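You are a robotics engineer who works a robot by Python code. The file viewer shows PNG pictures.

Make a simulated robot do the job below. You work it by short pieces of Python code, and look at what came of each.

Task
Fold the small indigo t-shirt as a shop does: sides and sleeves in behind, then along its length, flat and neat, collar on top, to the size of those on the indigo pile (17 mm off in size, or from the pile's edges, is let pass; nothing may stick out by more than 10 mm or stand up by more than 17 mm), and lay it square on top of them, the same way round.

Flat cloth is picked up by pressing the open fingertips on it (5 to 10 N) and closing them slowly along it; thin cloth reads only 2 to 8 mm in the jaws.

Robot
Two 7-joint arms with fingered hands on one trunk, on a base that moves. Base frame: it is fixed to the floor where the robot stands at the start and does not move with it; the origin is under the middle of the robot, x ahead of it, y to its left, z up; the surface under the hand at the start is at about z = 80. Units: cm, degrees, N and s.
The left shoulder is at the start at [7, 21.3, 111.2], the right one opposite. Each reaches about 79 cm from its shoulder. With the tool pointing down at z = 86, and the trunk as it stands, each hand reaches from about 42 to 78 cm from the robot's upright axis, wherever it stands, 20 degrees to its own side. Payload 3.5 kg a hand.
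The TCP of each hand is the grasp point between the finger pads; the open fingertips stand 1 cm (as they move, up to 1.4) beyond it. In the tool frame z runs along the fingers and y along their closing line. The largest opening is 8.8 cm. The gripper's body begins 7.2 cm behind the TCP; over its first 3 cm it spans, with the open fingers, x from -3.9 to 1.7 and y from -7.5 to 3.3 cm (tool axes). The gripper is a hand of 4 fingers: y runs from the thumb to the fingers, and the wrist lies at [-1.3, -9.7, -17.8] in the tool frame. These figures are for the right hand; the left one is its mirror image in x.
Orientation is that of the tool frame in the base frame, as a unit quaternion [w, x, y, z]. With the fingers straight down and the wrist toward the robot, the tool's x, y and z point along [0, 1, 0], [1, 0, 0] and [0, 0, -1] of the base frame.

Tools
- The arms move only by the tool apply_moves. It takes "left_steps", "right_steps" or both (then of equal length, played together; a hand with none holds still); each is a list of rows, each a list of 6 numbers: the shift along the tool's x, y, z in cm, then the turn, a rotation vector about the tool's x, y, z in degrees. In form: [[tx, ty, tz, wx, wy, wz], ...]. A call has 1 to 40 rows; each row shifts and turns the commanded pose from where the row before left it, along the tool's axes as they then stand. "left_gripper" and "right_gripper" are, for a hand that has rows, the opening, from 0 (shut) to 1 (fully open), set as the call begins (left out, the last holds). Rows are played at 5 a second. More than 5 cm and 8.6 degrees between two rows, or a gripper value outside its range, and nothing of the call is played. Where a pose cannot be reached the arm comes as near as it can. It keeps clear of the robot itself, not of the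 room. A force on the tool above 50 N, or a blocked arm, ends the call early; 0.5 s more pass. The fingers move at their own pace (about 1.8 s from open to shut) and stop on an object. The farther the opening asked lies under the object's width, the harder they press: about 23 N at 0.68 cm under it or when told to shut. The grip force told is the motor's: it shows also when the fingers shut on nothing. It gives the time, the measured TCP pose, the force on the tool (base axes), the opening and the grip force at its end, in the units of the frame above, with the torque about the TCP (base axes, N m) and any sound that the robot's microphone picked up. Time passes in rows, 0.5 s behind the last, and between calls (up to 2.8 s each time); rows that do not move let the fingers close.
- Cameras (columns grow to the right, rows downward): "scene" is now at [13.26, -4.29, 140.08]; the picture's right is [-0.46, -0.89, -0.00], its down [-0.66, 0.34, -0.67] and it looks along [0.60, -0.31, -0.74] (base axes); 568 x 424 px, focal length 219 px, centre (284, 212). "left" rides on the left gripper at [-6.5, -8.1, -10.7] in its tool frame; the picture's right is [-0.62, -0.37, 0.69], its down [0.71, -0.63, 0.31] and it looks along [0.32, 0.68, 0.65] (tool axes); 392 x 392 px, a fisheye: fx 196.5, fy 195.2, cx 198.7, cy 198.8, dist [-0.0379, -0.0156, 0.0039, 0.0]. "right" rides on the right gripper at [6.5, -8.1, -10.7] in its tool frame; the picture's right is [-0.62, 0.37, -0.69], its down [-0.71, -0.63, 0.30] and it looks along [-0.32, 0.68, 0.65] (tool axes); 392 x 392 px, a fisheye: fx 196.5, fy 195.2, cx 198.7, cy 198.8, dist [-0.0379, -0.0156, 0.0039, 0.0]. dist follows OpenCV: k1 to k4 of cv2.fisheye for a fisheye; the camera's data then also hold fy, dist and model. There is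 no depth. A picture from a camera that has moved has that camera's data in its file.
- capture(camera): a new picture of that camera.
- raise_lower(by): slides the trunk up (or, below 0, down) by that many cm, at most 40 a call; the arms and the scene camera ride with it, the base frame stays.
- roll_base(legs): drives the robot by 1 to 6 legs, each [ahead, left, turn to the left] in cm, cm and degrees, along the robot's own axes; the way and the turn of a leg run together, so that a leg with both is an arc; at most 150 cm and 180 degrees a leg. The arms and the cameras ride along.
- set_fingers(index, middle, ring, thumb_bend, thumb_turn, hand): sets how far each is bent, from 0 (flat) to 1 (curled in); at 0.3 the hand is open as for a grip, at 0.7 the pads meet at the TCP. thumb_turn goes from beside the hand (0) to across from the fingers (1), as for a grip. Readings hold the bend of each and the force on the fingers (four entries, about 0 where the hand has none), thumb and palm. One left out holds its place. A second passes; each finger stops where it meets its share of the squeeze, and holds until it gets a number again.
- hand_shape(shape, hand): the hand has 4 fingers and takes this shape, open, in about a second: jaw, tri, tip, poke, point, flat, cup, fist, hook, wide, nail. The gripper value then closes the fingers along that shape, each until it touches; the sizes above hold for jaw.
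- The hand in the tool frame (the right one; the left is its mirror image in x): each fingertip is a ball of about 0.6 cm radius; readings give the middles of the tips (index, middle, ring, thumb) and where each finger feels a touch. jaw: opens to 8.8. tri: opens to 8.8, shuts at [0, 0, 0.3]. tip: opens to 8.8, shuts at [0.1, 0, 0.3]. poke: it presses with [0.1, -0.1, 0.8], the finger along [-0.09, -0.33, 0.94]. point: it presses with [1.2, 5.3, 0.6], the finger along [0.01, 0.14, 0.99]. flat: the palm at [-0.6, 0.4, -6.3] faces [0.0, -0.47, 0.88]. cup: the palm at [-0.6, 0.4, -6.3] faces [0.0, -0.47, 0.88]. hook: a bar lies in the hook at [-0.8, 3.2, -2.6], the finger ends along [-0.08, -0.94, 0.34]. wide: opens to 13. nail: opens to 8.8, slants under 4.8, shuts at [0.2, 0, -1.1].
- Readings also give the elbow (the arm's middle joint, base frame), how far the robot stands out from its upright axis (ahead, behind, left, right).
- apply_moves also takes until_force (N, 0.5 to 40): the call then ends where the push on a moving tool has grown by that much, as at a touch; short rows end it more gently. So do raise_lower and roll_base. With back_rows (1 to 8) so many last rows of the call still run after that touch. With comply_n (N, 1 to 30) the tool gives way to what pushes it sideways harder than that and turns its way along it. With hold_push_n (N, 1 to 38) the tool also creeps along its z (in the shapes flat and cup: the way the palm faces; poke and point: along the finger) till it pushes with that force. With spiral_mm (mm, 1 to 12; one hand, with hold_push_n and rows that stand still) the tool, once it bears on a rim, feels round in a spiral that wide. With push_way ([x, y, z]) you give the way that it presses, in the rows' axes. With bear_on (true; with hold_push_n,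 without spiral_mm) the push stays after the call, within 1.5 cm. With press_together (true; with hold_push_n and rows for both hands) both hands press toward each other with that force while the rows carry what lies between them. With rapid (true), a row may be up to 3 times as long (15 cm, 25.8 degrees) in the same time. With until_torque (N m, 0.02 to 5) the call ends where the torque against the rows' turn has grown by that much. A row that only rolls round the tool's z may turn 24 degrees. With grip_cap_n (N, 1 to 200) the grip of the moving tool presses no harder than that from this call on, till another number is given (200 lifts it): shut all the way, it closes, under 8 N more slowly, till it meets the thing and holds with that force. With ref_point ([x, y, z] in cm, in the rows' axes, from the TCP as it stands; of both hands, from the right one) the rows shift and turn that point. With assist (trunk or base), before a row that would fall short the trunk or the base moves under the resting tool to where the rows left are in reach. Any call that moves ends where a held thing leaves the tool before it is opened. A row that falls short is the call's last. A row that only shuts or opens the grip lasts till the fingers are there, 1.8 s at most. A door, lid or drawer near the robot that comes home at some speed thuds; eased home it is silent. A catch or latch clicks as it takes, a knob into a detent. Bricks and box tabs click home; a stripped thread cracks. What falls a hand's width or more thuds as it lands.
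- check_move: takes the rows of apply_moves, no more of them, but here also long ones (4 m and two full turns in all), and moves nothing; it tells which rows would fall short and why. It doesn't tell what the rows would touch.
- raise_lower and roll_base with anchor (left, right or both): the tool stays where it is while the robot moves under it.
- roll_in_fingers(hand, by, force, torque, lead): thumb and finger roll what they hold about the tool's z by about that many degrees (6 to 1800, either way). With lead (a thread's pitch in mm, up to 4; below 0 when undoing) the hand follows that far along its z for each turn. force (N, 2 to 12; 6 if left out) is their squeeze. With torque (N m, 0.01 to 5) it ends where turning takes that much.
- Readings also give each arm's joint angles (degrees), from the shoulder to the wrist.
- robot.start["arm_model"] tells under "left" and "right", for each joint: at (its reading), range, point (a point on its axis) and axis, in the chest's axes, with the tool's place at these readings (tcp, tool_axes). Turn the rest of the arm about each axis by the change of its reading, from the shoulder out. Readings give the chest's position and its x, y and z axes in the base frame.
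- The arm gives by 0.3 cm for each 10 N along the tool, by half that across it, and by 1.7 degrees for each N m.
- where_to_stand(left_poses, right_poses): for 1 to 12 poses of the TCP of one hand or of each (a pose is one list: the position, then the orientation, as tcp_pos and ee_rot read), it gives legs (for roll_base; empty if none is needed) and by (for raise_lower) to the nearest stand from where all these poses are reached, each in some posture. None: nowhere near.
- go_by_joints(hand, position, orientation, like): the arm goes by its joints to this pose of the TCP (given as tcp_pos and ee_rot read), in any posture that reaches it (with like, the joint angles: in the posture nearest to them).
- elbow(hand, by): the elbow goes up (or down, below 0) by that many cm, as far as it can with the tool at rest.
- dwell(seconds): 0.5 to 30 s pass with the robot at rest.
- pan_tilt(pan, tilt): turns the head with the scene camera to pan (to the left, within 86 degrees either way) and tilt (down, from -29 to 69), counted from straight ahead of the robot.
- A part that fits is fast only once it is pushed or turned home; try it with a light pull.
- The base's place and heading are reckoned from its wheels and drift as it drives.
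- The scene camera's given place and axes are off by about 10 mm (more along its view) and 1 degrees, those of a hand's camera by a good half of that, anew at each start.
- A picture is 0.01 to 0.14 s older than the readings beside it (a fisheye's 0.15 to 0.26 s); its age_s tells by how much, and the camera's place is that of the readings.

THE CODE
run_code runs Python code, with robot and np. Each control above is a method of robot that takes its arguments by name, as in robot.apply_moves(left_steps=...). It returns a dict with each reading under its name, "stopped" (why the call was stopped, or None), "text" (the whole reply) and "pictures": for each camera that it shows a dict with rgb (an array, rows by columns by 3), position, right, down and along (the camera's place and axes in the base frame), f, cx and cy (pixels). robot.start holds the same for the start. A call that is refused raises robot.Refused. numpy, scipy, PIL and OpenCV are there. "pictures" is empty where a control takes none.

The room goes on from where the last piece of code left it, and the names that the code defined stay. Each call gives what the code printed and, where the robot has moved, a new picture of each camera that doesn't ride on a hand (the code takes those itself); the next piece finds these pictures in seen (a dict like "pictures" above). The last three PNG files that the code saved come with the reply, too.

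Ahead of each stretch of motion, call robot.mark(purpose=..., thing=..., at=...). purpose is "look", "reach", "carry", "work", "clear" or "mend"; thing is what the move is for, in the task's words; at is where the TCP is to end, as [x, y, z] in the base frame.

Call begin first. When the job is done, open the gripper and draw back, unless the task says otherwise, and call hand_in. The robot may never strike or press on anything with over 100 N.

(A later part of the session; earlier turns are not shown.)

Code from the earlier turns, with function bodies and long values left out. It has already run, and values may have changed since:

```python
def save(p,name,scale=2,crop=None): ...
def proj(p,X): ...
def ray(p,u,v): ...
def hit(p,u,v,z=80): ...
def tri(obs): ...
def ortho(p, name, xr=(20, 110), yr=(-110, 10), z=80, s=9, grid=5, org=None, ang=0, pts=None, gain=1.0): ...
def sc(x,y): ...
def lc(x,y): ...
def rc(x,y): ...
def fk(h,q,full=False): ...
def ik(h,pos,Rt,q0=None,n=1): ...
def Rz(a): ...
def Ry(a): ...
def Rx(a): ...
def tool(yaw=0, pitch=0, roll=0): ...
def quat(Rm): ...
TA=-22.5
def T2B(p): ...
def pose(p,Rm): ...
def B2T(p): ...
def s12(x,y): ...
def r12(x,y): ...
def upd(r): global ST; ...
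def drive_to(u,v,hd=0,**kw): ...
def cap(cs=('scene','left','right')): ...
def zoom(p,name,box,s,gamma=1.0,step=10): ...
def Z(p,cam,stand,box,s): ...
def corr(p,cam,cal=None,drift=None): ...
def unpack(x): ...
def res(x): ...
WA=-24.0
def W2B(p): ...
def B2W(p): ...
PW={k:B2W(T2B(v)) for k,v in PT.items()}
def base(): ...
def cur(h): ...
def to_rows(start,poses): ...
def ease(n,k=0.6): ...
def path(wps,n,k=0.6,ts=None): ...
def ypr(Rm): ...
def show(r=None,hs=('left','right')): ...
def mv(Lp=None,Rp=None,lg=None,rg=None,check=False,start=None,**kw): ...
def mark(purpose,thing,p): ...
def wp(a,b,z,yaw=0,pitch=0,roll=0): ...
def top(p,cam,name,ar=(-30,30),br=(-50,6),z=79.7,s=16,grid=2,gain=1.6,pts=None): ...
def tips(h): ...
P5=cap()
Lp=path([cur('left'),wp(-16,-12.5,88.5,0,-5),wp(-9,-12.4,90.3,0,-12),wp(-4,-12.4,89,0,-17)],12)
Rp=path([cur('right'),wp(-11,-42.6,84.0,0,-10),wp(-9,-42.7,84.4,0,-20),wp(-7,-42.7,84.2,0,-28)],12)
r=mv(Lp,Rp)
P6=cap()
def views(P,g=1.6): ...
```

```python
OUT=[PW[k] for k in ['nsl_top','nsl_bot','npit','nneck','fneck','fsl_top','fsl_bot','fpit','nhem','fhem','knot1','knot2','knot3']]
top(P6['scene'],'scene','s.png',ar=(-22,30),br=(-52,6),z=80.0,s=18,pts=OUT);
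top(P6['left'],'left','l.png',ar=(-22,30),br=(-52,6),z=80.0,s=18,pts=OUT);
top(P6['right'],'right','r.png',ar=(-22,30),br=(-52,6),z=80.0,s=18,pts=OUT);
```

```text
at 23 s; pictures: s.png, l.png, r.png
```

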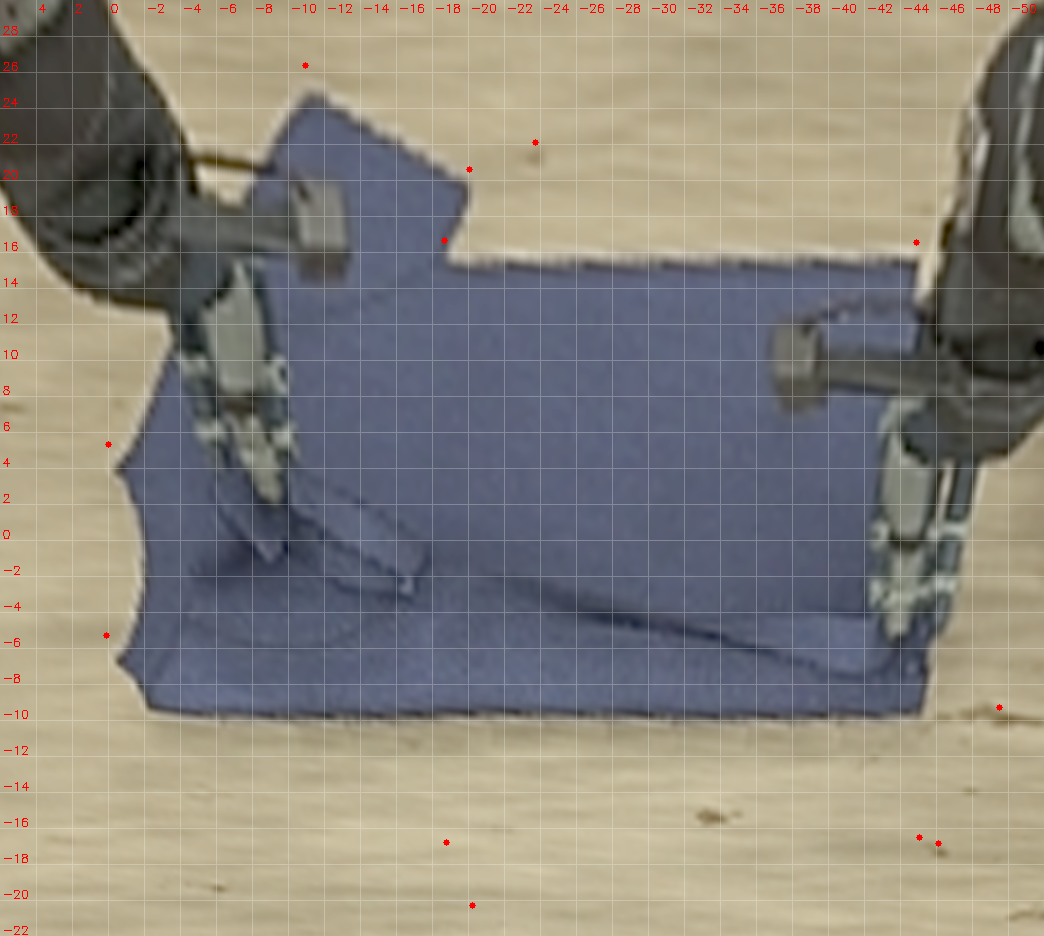

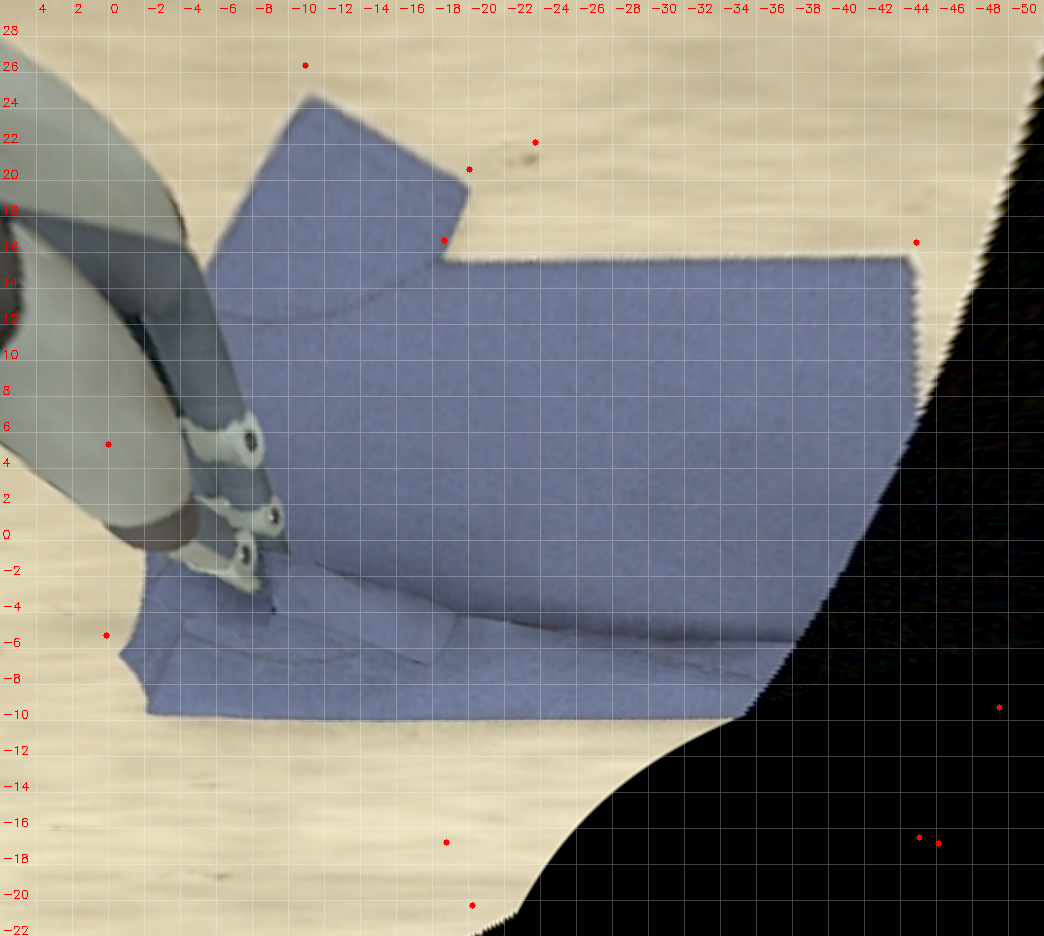

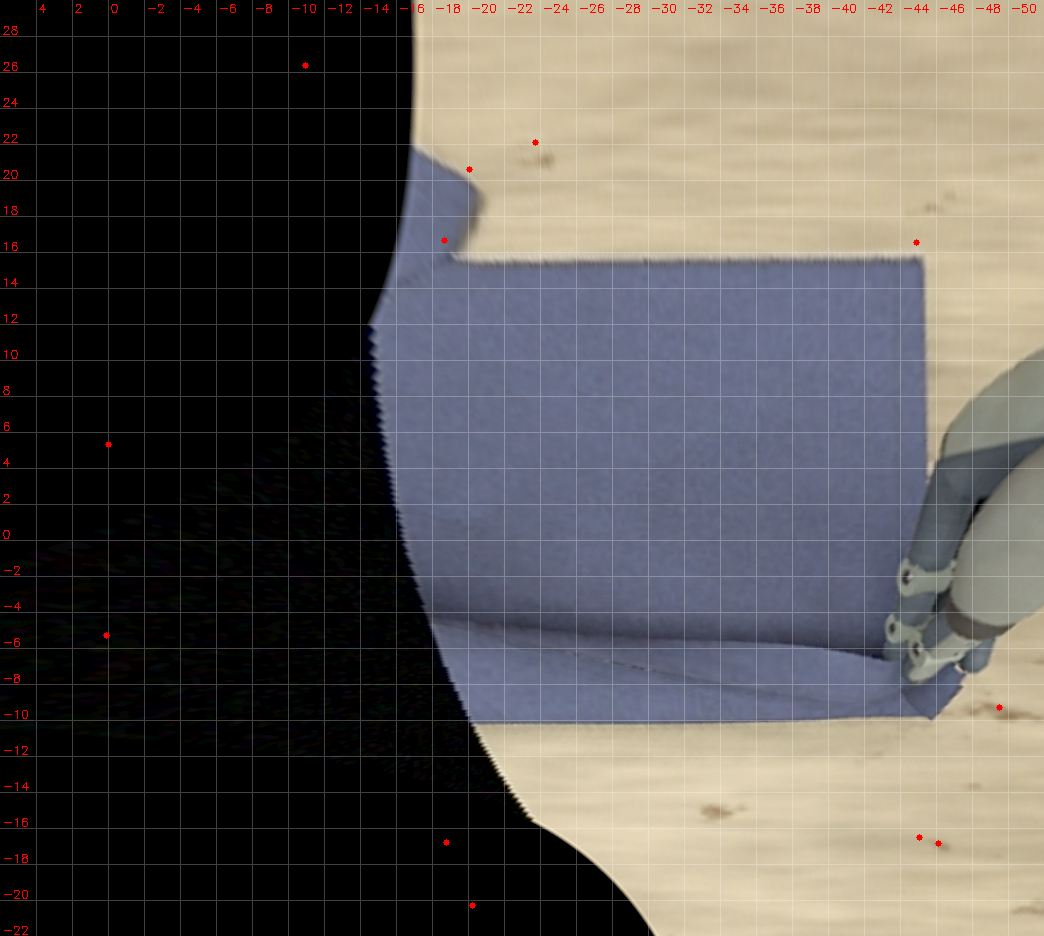

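```python
Lp=path([cur('left'),wp(-1.6,-12.4,86.3,0,-19),wp(-0.1,-12.4,83.4,0,-20)],7)
Rp=path([cur('right'),wp(-6.4,-42.8,83.6,0,-30),wp(-5.8,-42.8,83.1,0,-30)],7)
r=mv(Lp,Rp); show(r)
P7=cap()
mark('clear','near side of the t-shirt',[1.5,-12.4,85.5])
Lp=[wp(-0.1,-12.4,83.4,0,-20)]+path([wp(-0.1,-12.4,83.4,0,-20),wp(1.5,-12.4,85.2,0,-15)],4)
Rp=[wp(-5.8,-42.8,83.1,0,-30)]+path([wp(-5.8,-42.8,83.1,0,-30),wp(-4.3,-42.8,85.0,0,-20)],4)
r=mv(Lp,Rp,lg=0.4,rg=0.4); show(r)
P8=cap(); views(P8)
```

```text
stopped: None t 25.8
left [-2.000e-02 -1.228e+01  8.356e+01] [ -0.3 -20.3  -0. ] F [0.2, 0.0, -1.2] open 0.0 grip 23.1 ff [0.0, 0.0, 0.0, 0.0, 0.1, 0.0] 
   q [105.0, 7.0, 36.2, 50.8, 41.7, -29.2, -33.0] tips [[-0.55, 0.29, 0.47], [0.93, 0.21, 0.37], [2.28, -0.23, 0.03], [0.04, -0.67, 0.31]]
right [ -5.88 -42.76  83.15] [  0.1 -29.8   0.2] F [0.3, 0.2, -0.1] open 0.0 grip 23.0 ff [0.0, 0.1, 0.1, 0.1, 0.1, 0.0] 
   q [116.5, -5.6, 5.2, 69.7, 3.9, -39.2, 5.6] tips [[0.57, 0.53, 0.45], [-1.07, 0.21, 0.51], [-2.3, -0.23, 0.0], [-0.13, -0.35, 0.32]]
stopped: None t 27.3
left [  1.44 -12.41  85.12] [  0.1 -14.7  -0. ] F [-0.5, -0.6, 0.6] open 3.56 grip 0.1 ff [0.0, 0.0, 0.0, 0.0, 0.0, 0.0] 
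   q [107.4, 9.0, 37.7, 54.9, 40.1, -23.0, -31.6] tips [[-0.45, 2.29, 0.28], [0.87, 2.48, 0.25], [2.32, 2.44, -0.01], [-0.04, -2.36, 0.31]]
right [ -4.16 -42.72  84.97] [ -0.1 -20.3  -0.3] F [-0.1, 0.3, 0.1] open 3.65 grip 0.1 ff [0.1, 0.0, 0.0, 0.0, 0.0, 0.1] 
   q [121.9, -6.1, 5.3, 77.1, 4.5, -27.7, 6.1] tips [[0.47, 2.46, 0.3], [-0.92, 2.39, 0.33], [-2.38, 2.37, 0.0], [-0.01, -2.53, 0.2]]
at 28 s; pictures: scene, s.png, l.png, r.png
```

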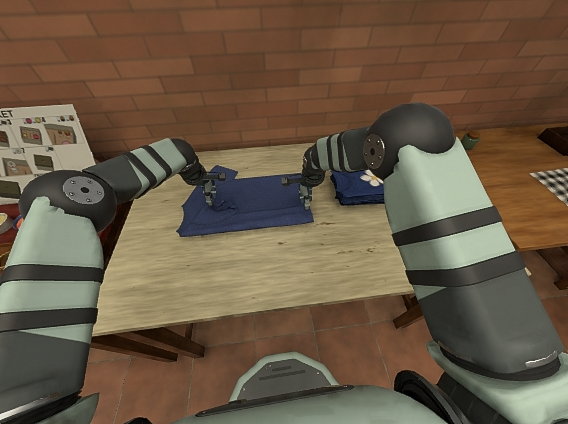

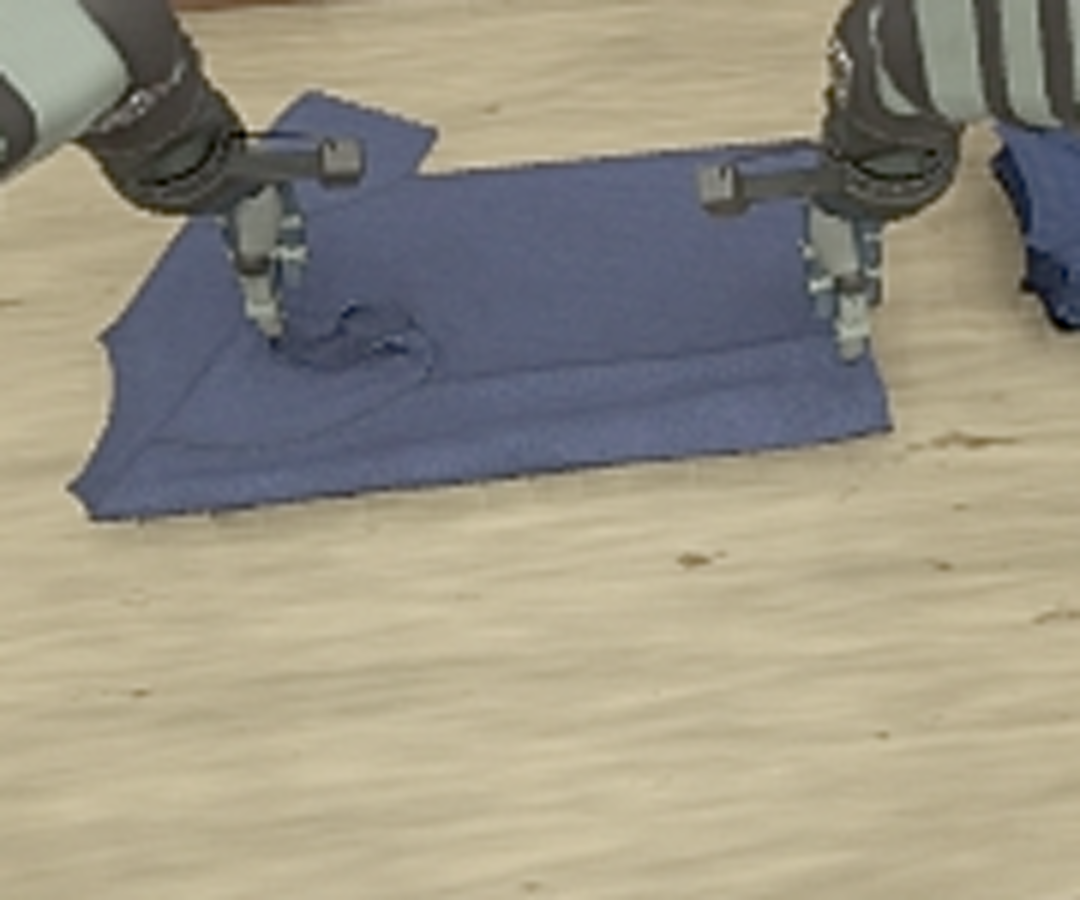

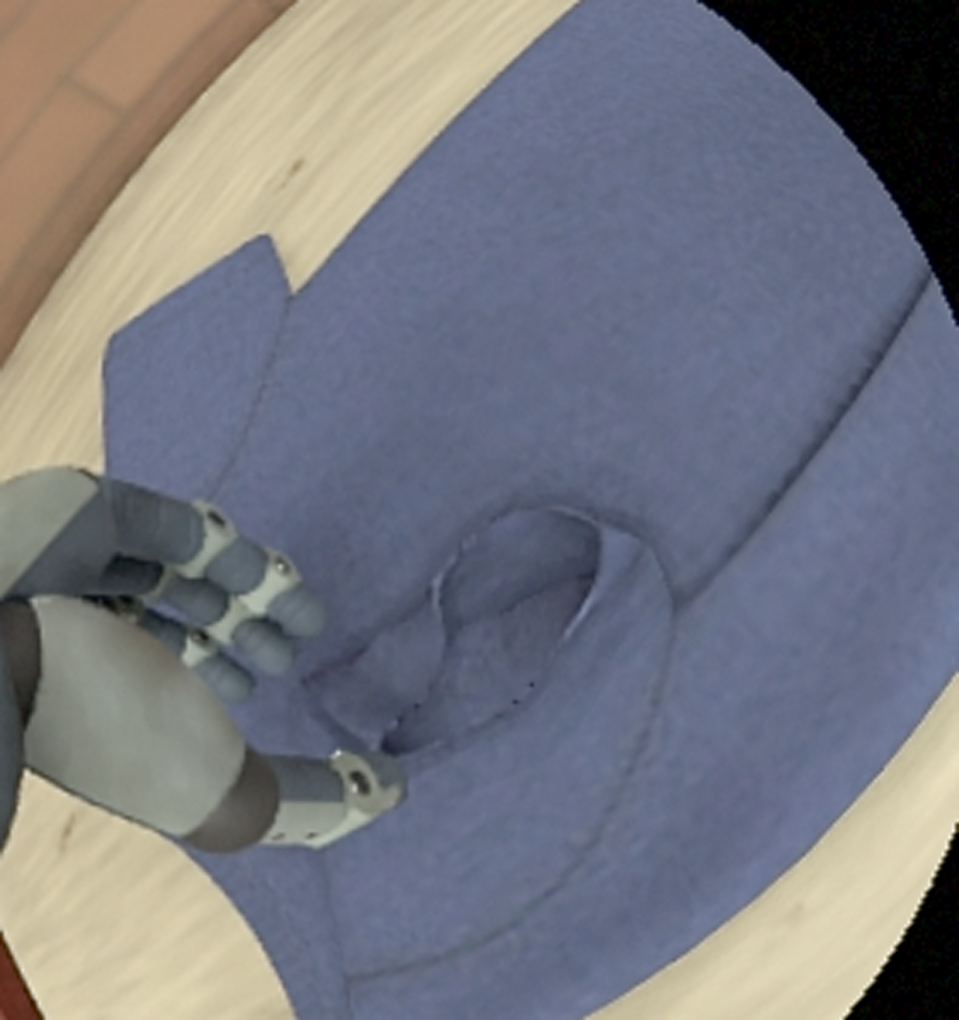

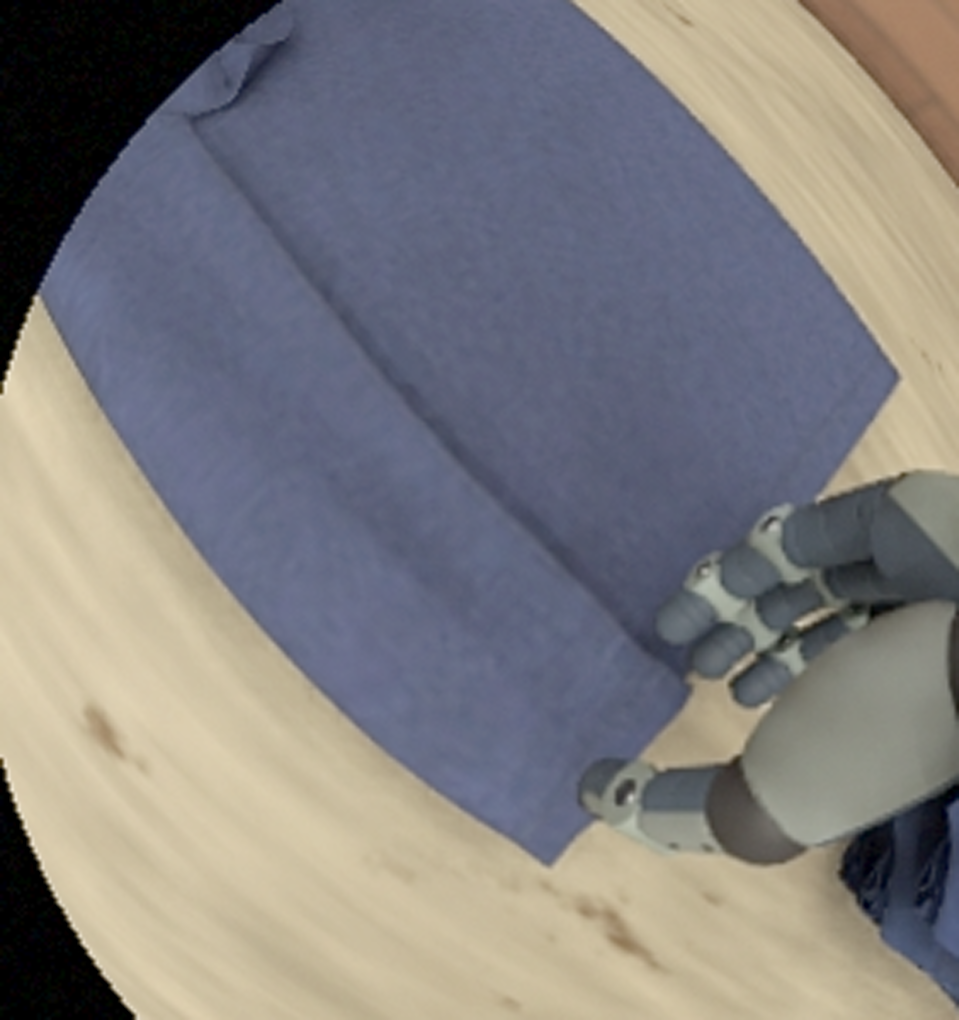

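```python
P8=cap()
top(P8['scene'],'scene','s.png',ar=(-22,30),br=(-52,6),z=80.4,s=18);
top(P8['left'],'left','l.png',ar=(-14,14),br=(-28,2),z=81.0,s=32,gain=1.9);
top(P8['right'],'right','r.png',ar=(-22,30),br=(-52,6),z=80.4,s=18);
```

```text
at 28 s; pictures: s.png, l.png, r.png
```

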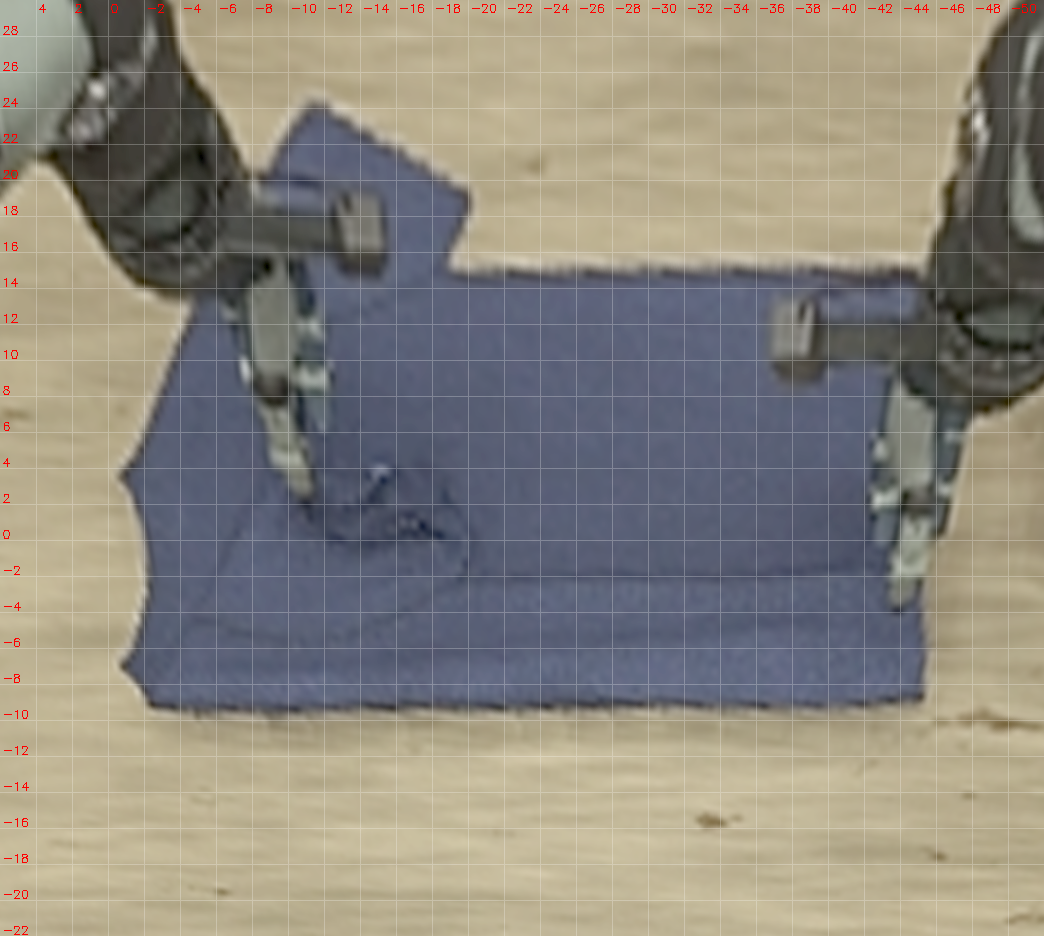

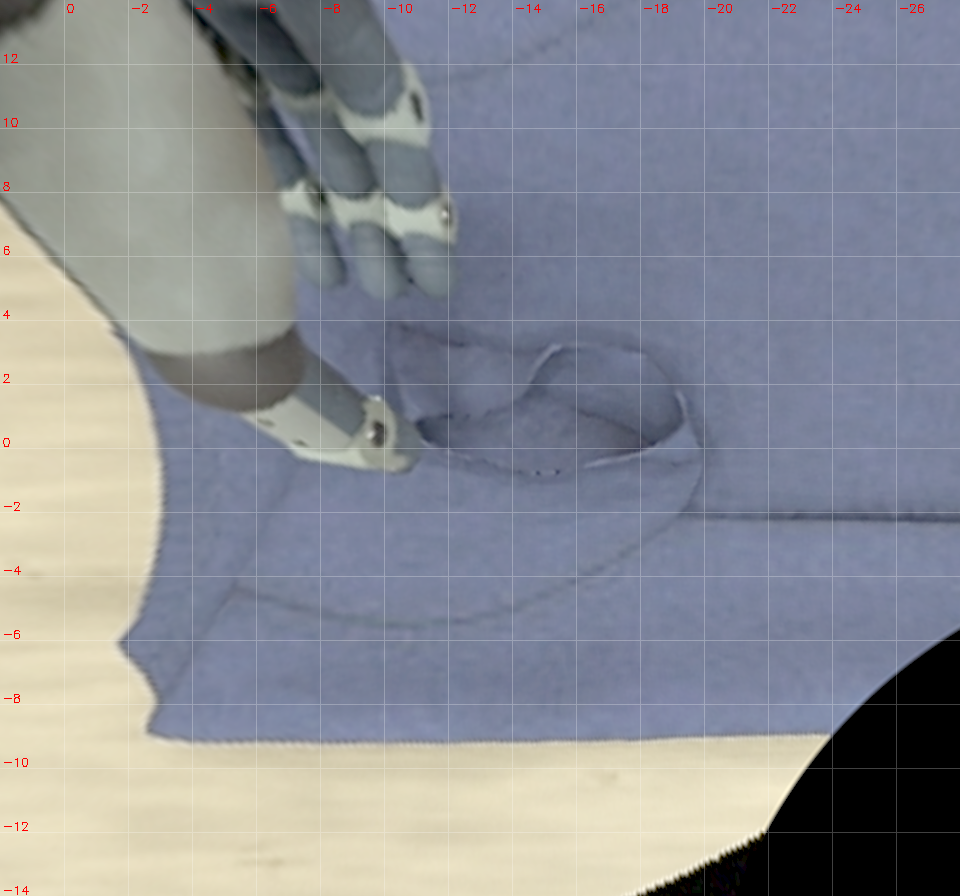

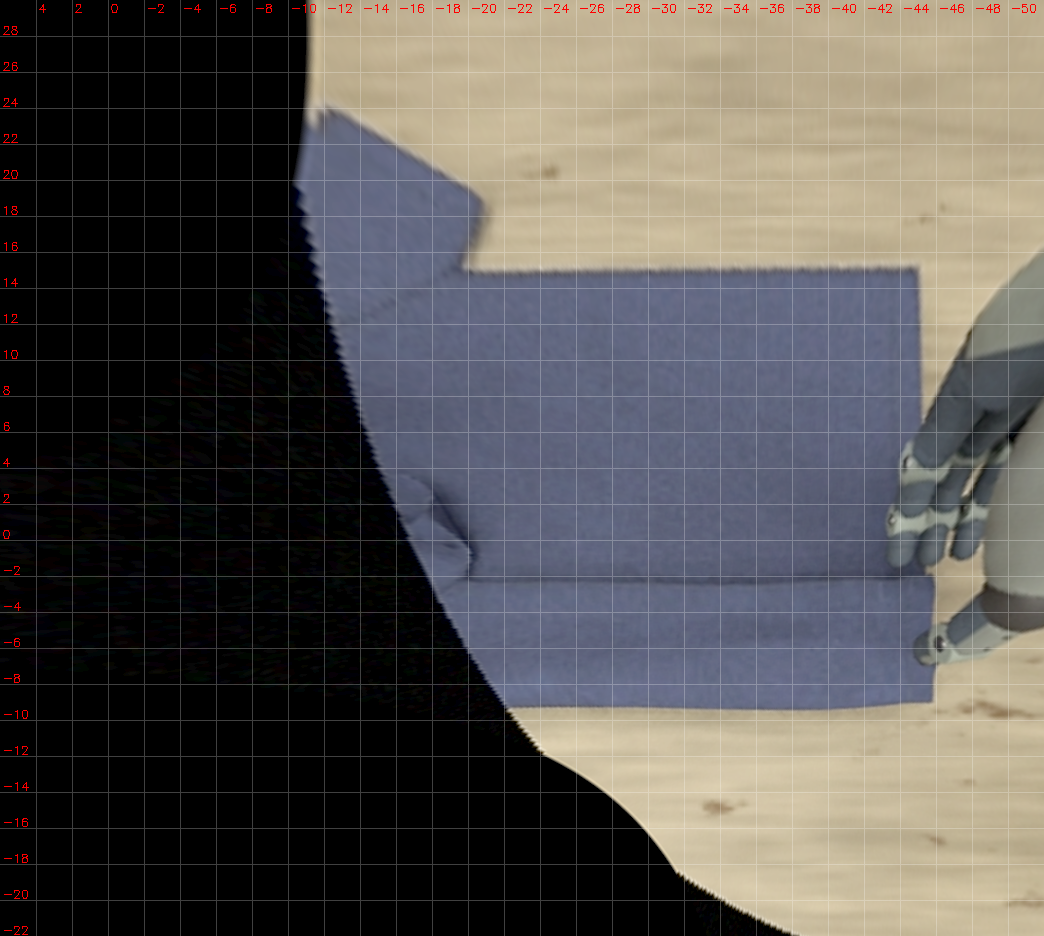

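```python
mark('mend','curled cuff of the near sleeve',[5.5,-13.4,84.5])
Lp=path([cur('left'),wp(-2.8,-13.3,84.3,0,-15),wp(-3.6,-13.4,82.9,0,-15)],5)+path([wp(-3.6,-13.4,82.9,0,-15),wp(-2.6,-13.4,82.6,0,-15),wp(3.5,-13.2,82.55,0,-15),wp(5.2,-13.2,83.2,0,-13),wp(5.8,-13.2,85,0,-10)],12,k=0.3)
print(mv(Lp,check=True)['text'][:300])
r=mv(Lp); show(r,['left'])
P9=cap()
top(P9['scene'],'scene','s.png',ar=(-22,30),br=(-52,6),z=80.4,s=18);
top(P9['left'],'left','l.png',ar=(-14,14),br=(-28,2),z=81.0,s=32,gain=1.9);
```

```text
every row is in reach
left fingertips at the last pose, as now bent (base frame): [[78.5, -47.6, 84.4], [79.2, -46.3, 84.3], [79.8, -45.1, 84.6], [74.5, -45.2, 85.2]]
stopped: None t 32.3
left [  5.75 -13.34  85.07] [  0.2 -10.2   0.1] F [0.1, -0.4, 0.6] open 3.52 grip 0.0 ff [0.0, 0.0, 0.0, 0.1, 0.1, 0.1] 
   q [100.7, 2.1, 34.5, 36.9, 37.0, -28.1, -33.4] tips [[-0.45, 2.29, 0.28], [0.87, 2.48, 0.25], [2.32, 2.44, -0.01], [-0.04, -2.36, 0.31]]
at 32 s; pictures: scene, s.png, l.png
```

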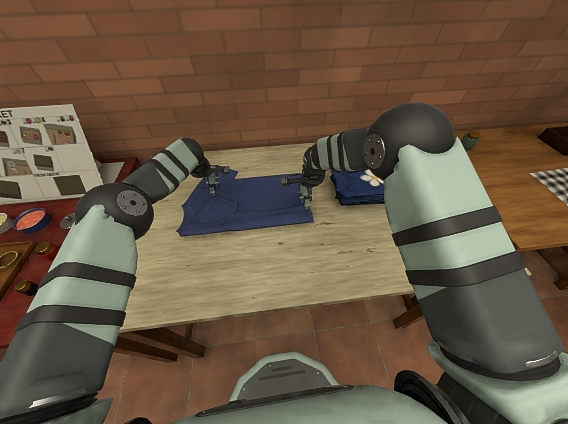

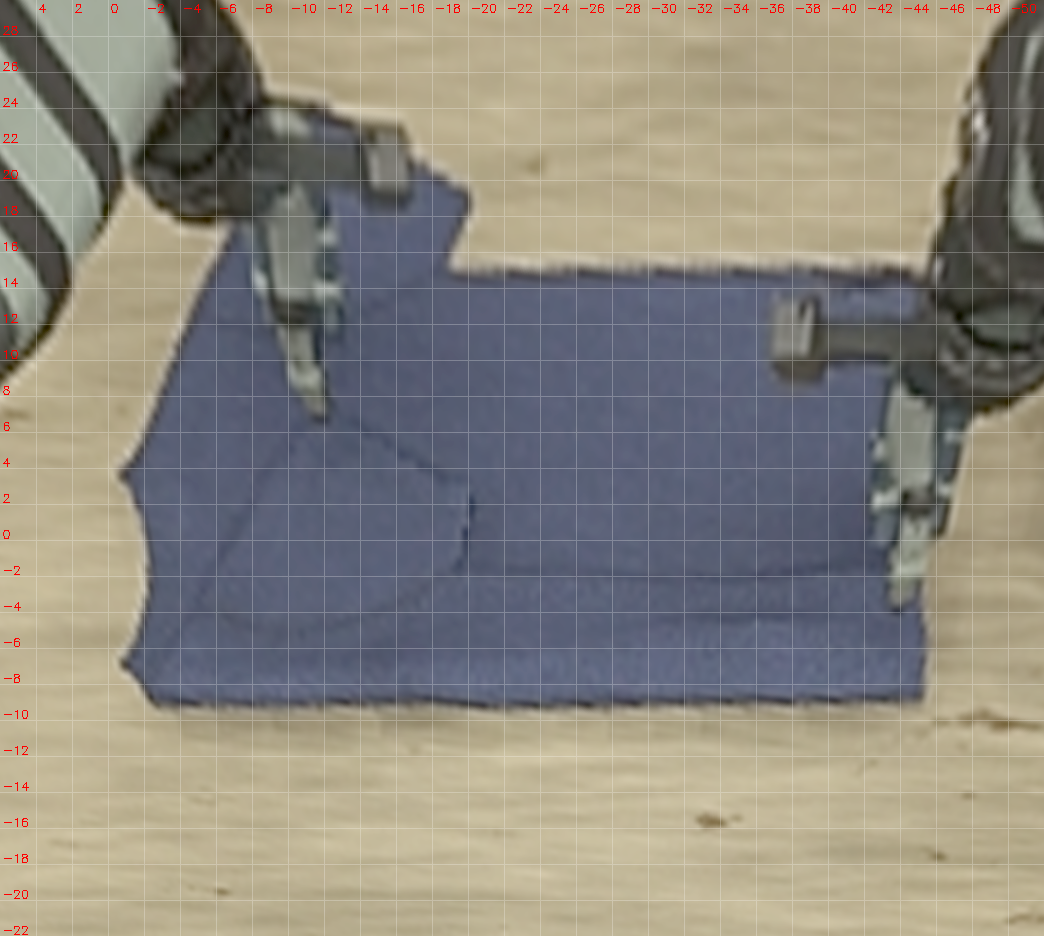

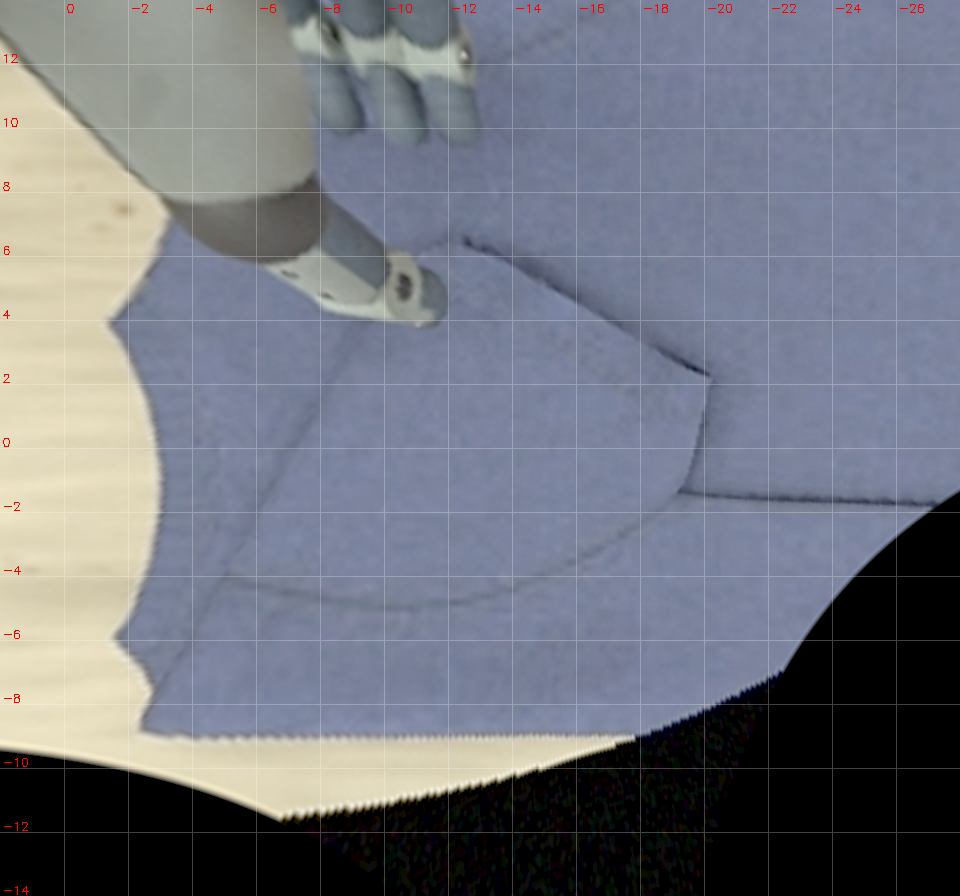

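```python
def drive_w(a,b,hd=0,**kw):
    t=B2T(W2B([a,b,0])); return drive_to(t[0],t[1],hd+WA-TA,**kw)
mark('reach','far sleeve and hem corner of the t-shirt',[21.5,-12.8,81.2])
r=drive_w(-51,-28,0); show(r); print(base())
P10=cap()
KN=[(21.2,-23.5),(-9.7,-49.2),(-17.0,-45.9),(-15.2,-33.5),(-18.9,-6.1)]
top(P10['scene'],'scene','s.png',ar=(-22,30),br=(-52,6),z=80.0,s=18,pts=KN);
top(P10['left'],'left','l.png',ar=(-22,30),br=(-52,6),z=80.0,s=18,pts=KN);
top(P10['right'],'right','r.png',ar=(-22,30),br=(-52,6),z=80.0,s=18,pts=KN);
```

```text
stopped: None t 34.5
left [ 19.01 -12.67  85.1 ] [ -1.  -10.3   0.1] F [0.0, -0.1, -0.2] open 3.52 grip 0.0 ff [0.0, 0.1, 0.1, 0.0, 0.1, 0.1] 
   q [100.7, 2.1, 34.6, 37.0, 37.0, -28.1, -33.4] tips [[-0.45, 2.29, 0.28], [0.87, 2.48, 0.25], [2.32, 2.44, -0.01], [-0.04, -2.36, 0.31]]
right [  8.59 -42.03  85.01] [ -1.  -20.3  -0.2] F [0.3, -1.0, 0.4] open 3.65 grip 0.1 ff [0.1, 0.0, 0.0, 0.1, 0.1, 0.0] 
   q [122.0, -6.1, 5.3, 77.2, 4.5, -27.7, 6.1] tips [[0.47, 2.46, 0.3], [-0.92, 2.39, 0.33], [-2.38, 2.37, 0.0], [-0.01, -2.53, 0.2]]
[-50.66780092 -28.35181323   0.        ]
at 34 s; pictures: scene, s.png, l.png, r.png
```

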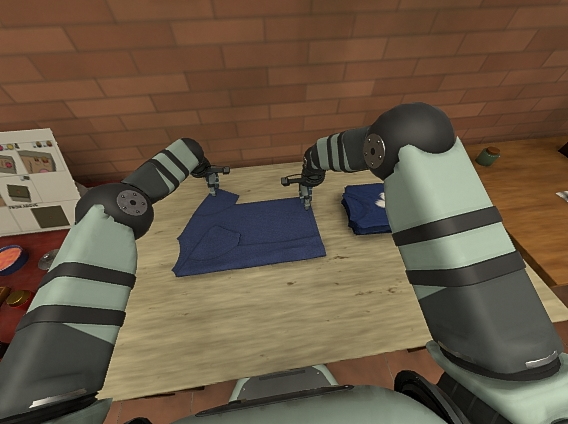

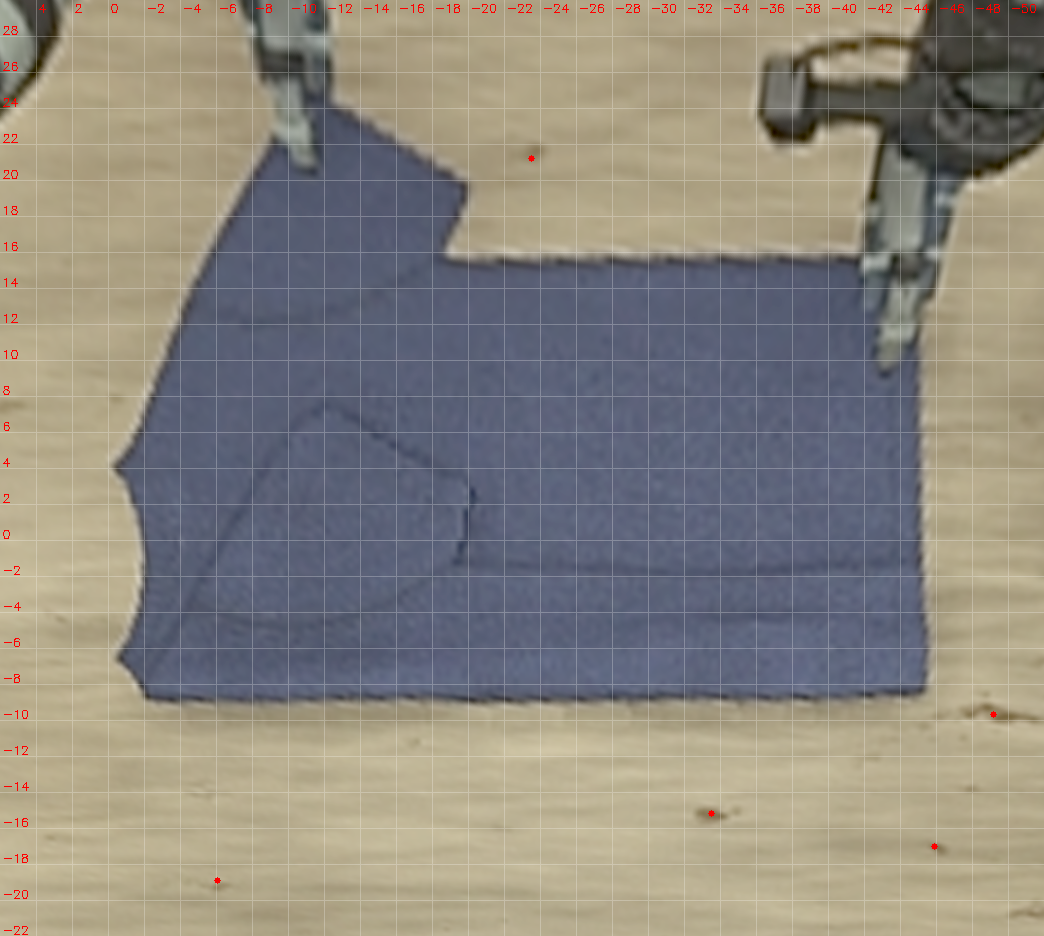

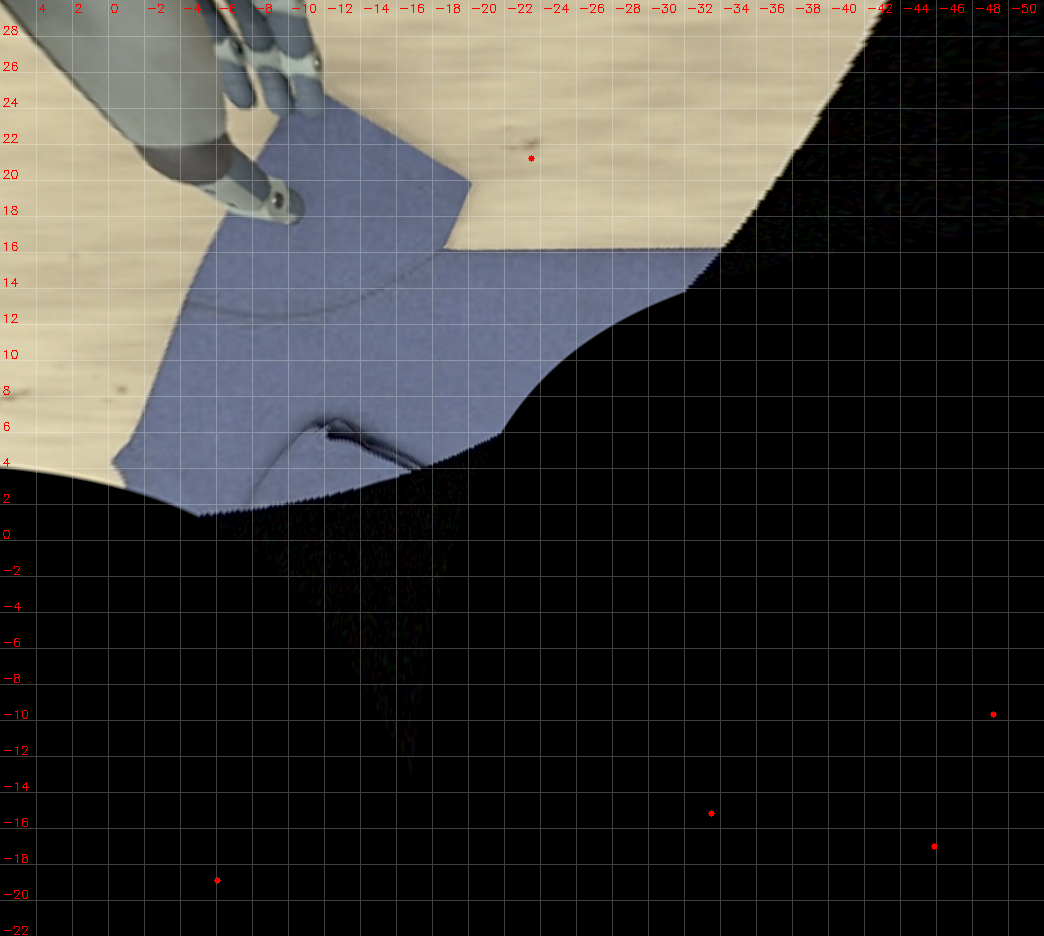

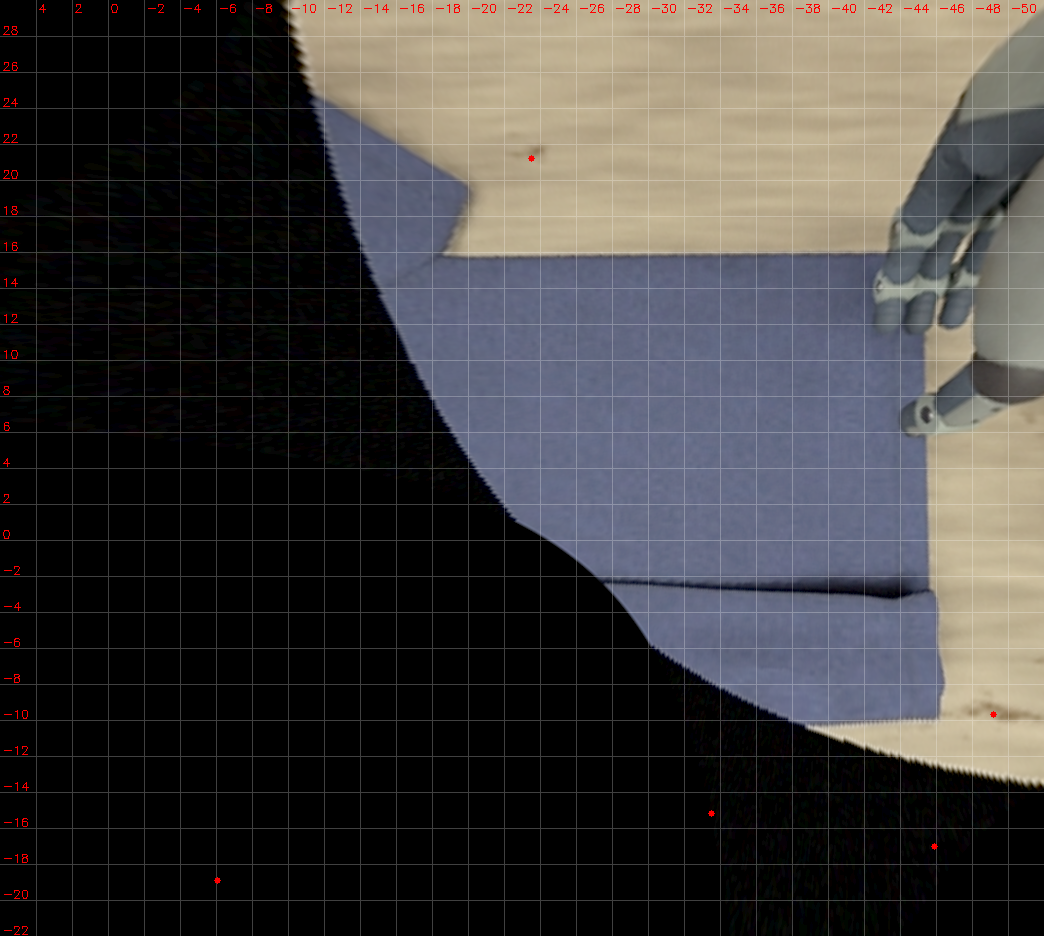

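```python
Lp=path([cur('left'),wp(21.5,-12.3,83.3),wp(21.8,-12.3,81.9)],7)
Rp=path([cur('right'),wp(13.0,-42.6,83.3),wp(13.55,-42.6,81.9)],7)
print(mv(Lp+[wp(21.8,-12.3,80.7)],Rp+[wp(13.55,-42.6,80.7)],check=True)['text'][:300])
r=mv(Lp,Rp,lg=0.29,rg=0.29); show(r)
Z6=[0.]*6
rows=[[0,0,0.4,0,0,0]]+[Z6]*5
r=upd(robot.apply_moves(left_steps=rows,right_steps=rows,hold_push_n=7)); show(r)
P11=cap()
top(P11['left'],'left','l.png',ar=(10,32),br=(-24,-2),z=80.2,s=40,grid=2,pts=tips('left'));
top(P11['right'],'right','r.png',ar=(2,24),br=(-52,-30),z=80.2,s=40,grid=2,pts=tips('right'));
```

```text
every row is in reach
left fingertips at the last pose, as now bent (base frame): [[93.8, -53.3, 80.4], [94.5, -52.0, 80.4], [95.0, -50.8, 80.7], [89.7, -50.9, 80.4]]
right fingertips at the last pose, as now bent (base frame): [[74.3, -76.7, 80.4], [73.8, -78.0, 80.4], [73.2, -79.3, 80.7], [69.7, -
stopped: None t 36.4
left [ 21.95 -12.21  81.91] [-0.2  0.1 -0.1] F [0.1, 0.5, -0.4] open 2.58 grip 0.1 ff [0.0, 0.1, 0.0, 0.0, 0.0, 0.1] 
   q [96.3, 4.7, 36.5, 39.6, 29.1, -13.0, -31.5] tips [[-0.51, 1.89, 0.43], [0.96, 1.77, 0.32], [2.32, 1.9, -0.03], [-0.04, -1.88, 0.16]]
right [ 13.59 -42.45  81.8 ] [-0.2 -0.   0.2] F [0.0, -0.3, -0.2] open 2.56 grip 0.0 ff [0.0, 0.0, 0.1, 0.1, 0.0, 0.0] 
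   q [116.8, -6.6, 3.8, 80.1, 4.9, 0.6, 6.1] tips [[0.5, 1.92, 0.35], [-0.89, 1.83, 0.25], [-2.32, 1.96, -0.02], [0.07, -1.99, 0.29]]
stopped: None t 38.1
left [ 21.76 -12.15  81.15] [-0.1  0.3 -0.2] F [-1.2, -0.8, 7.2] open 2.46 grip 0.0 ff [0.1, 0.0, 0.0, 0.1, 0.0, 0.0] 
   q [94.4, 4.0, 36.0, 37.1, 28.1, -13.5, -31.5] tips [[-0.51, 1.86, 0.25], [0.99, 1.9, 0.34], [2.32, 1.9, -0.03], [-0.01, -1.91, 0.23]]
right [ 13.57 -42.49  81.  ] [-0.2  0.1  0.2] F [-1.0, 0.7, 7.9] open 2.57 grip 0.0 ff [0.1, 0.0, 0.0, 0.1, 0.0, 0.1] 
   q [115.1, -6.6, 3.7, 78.7, 4.9, 0.9, 6.1] tips [[0.52, 1.79, 0.32], [-0.89, 1.83, 0.25], [-2.32, 1.96, -0.02], [0.01, -1.98, 0.22]]
at 38 s; pictures: scene, l.png, r.png
```

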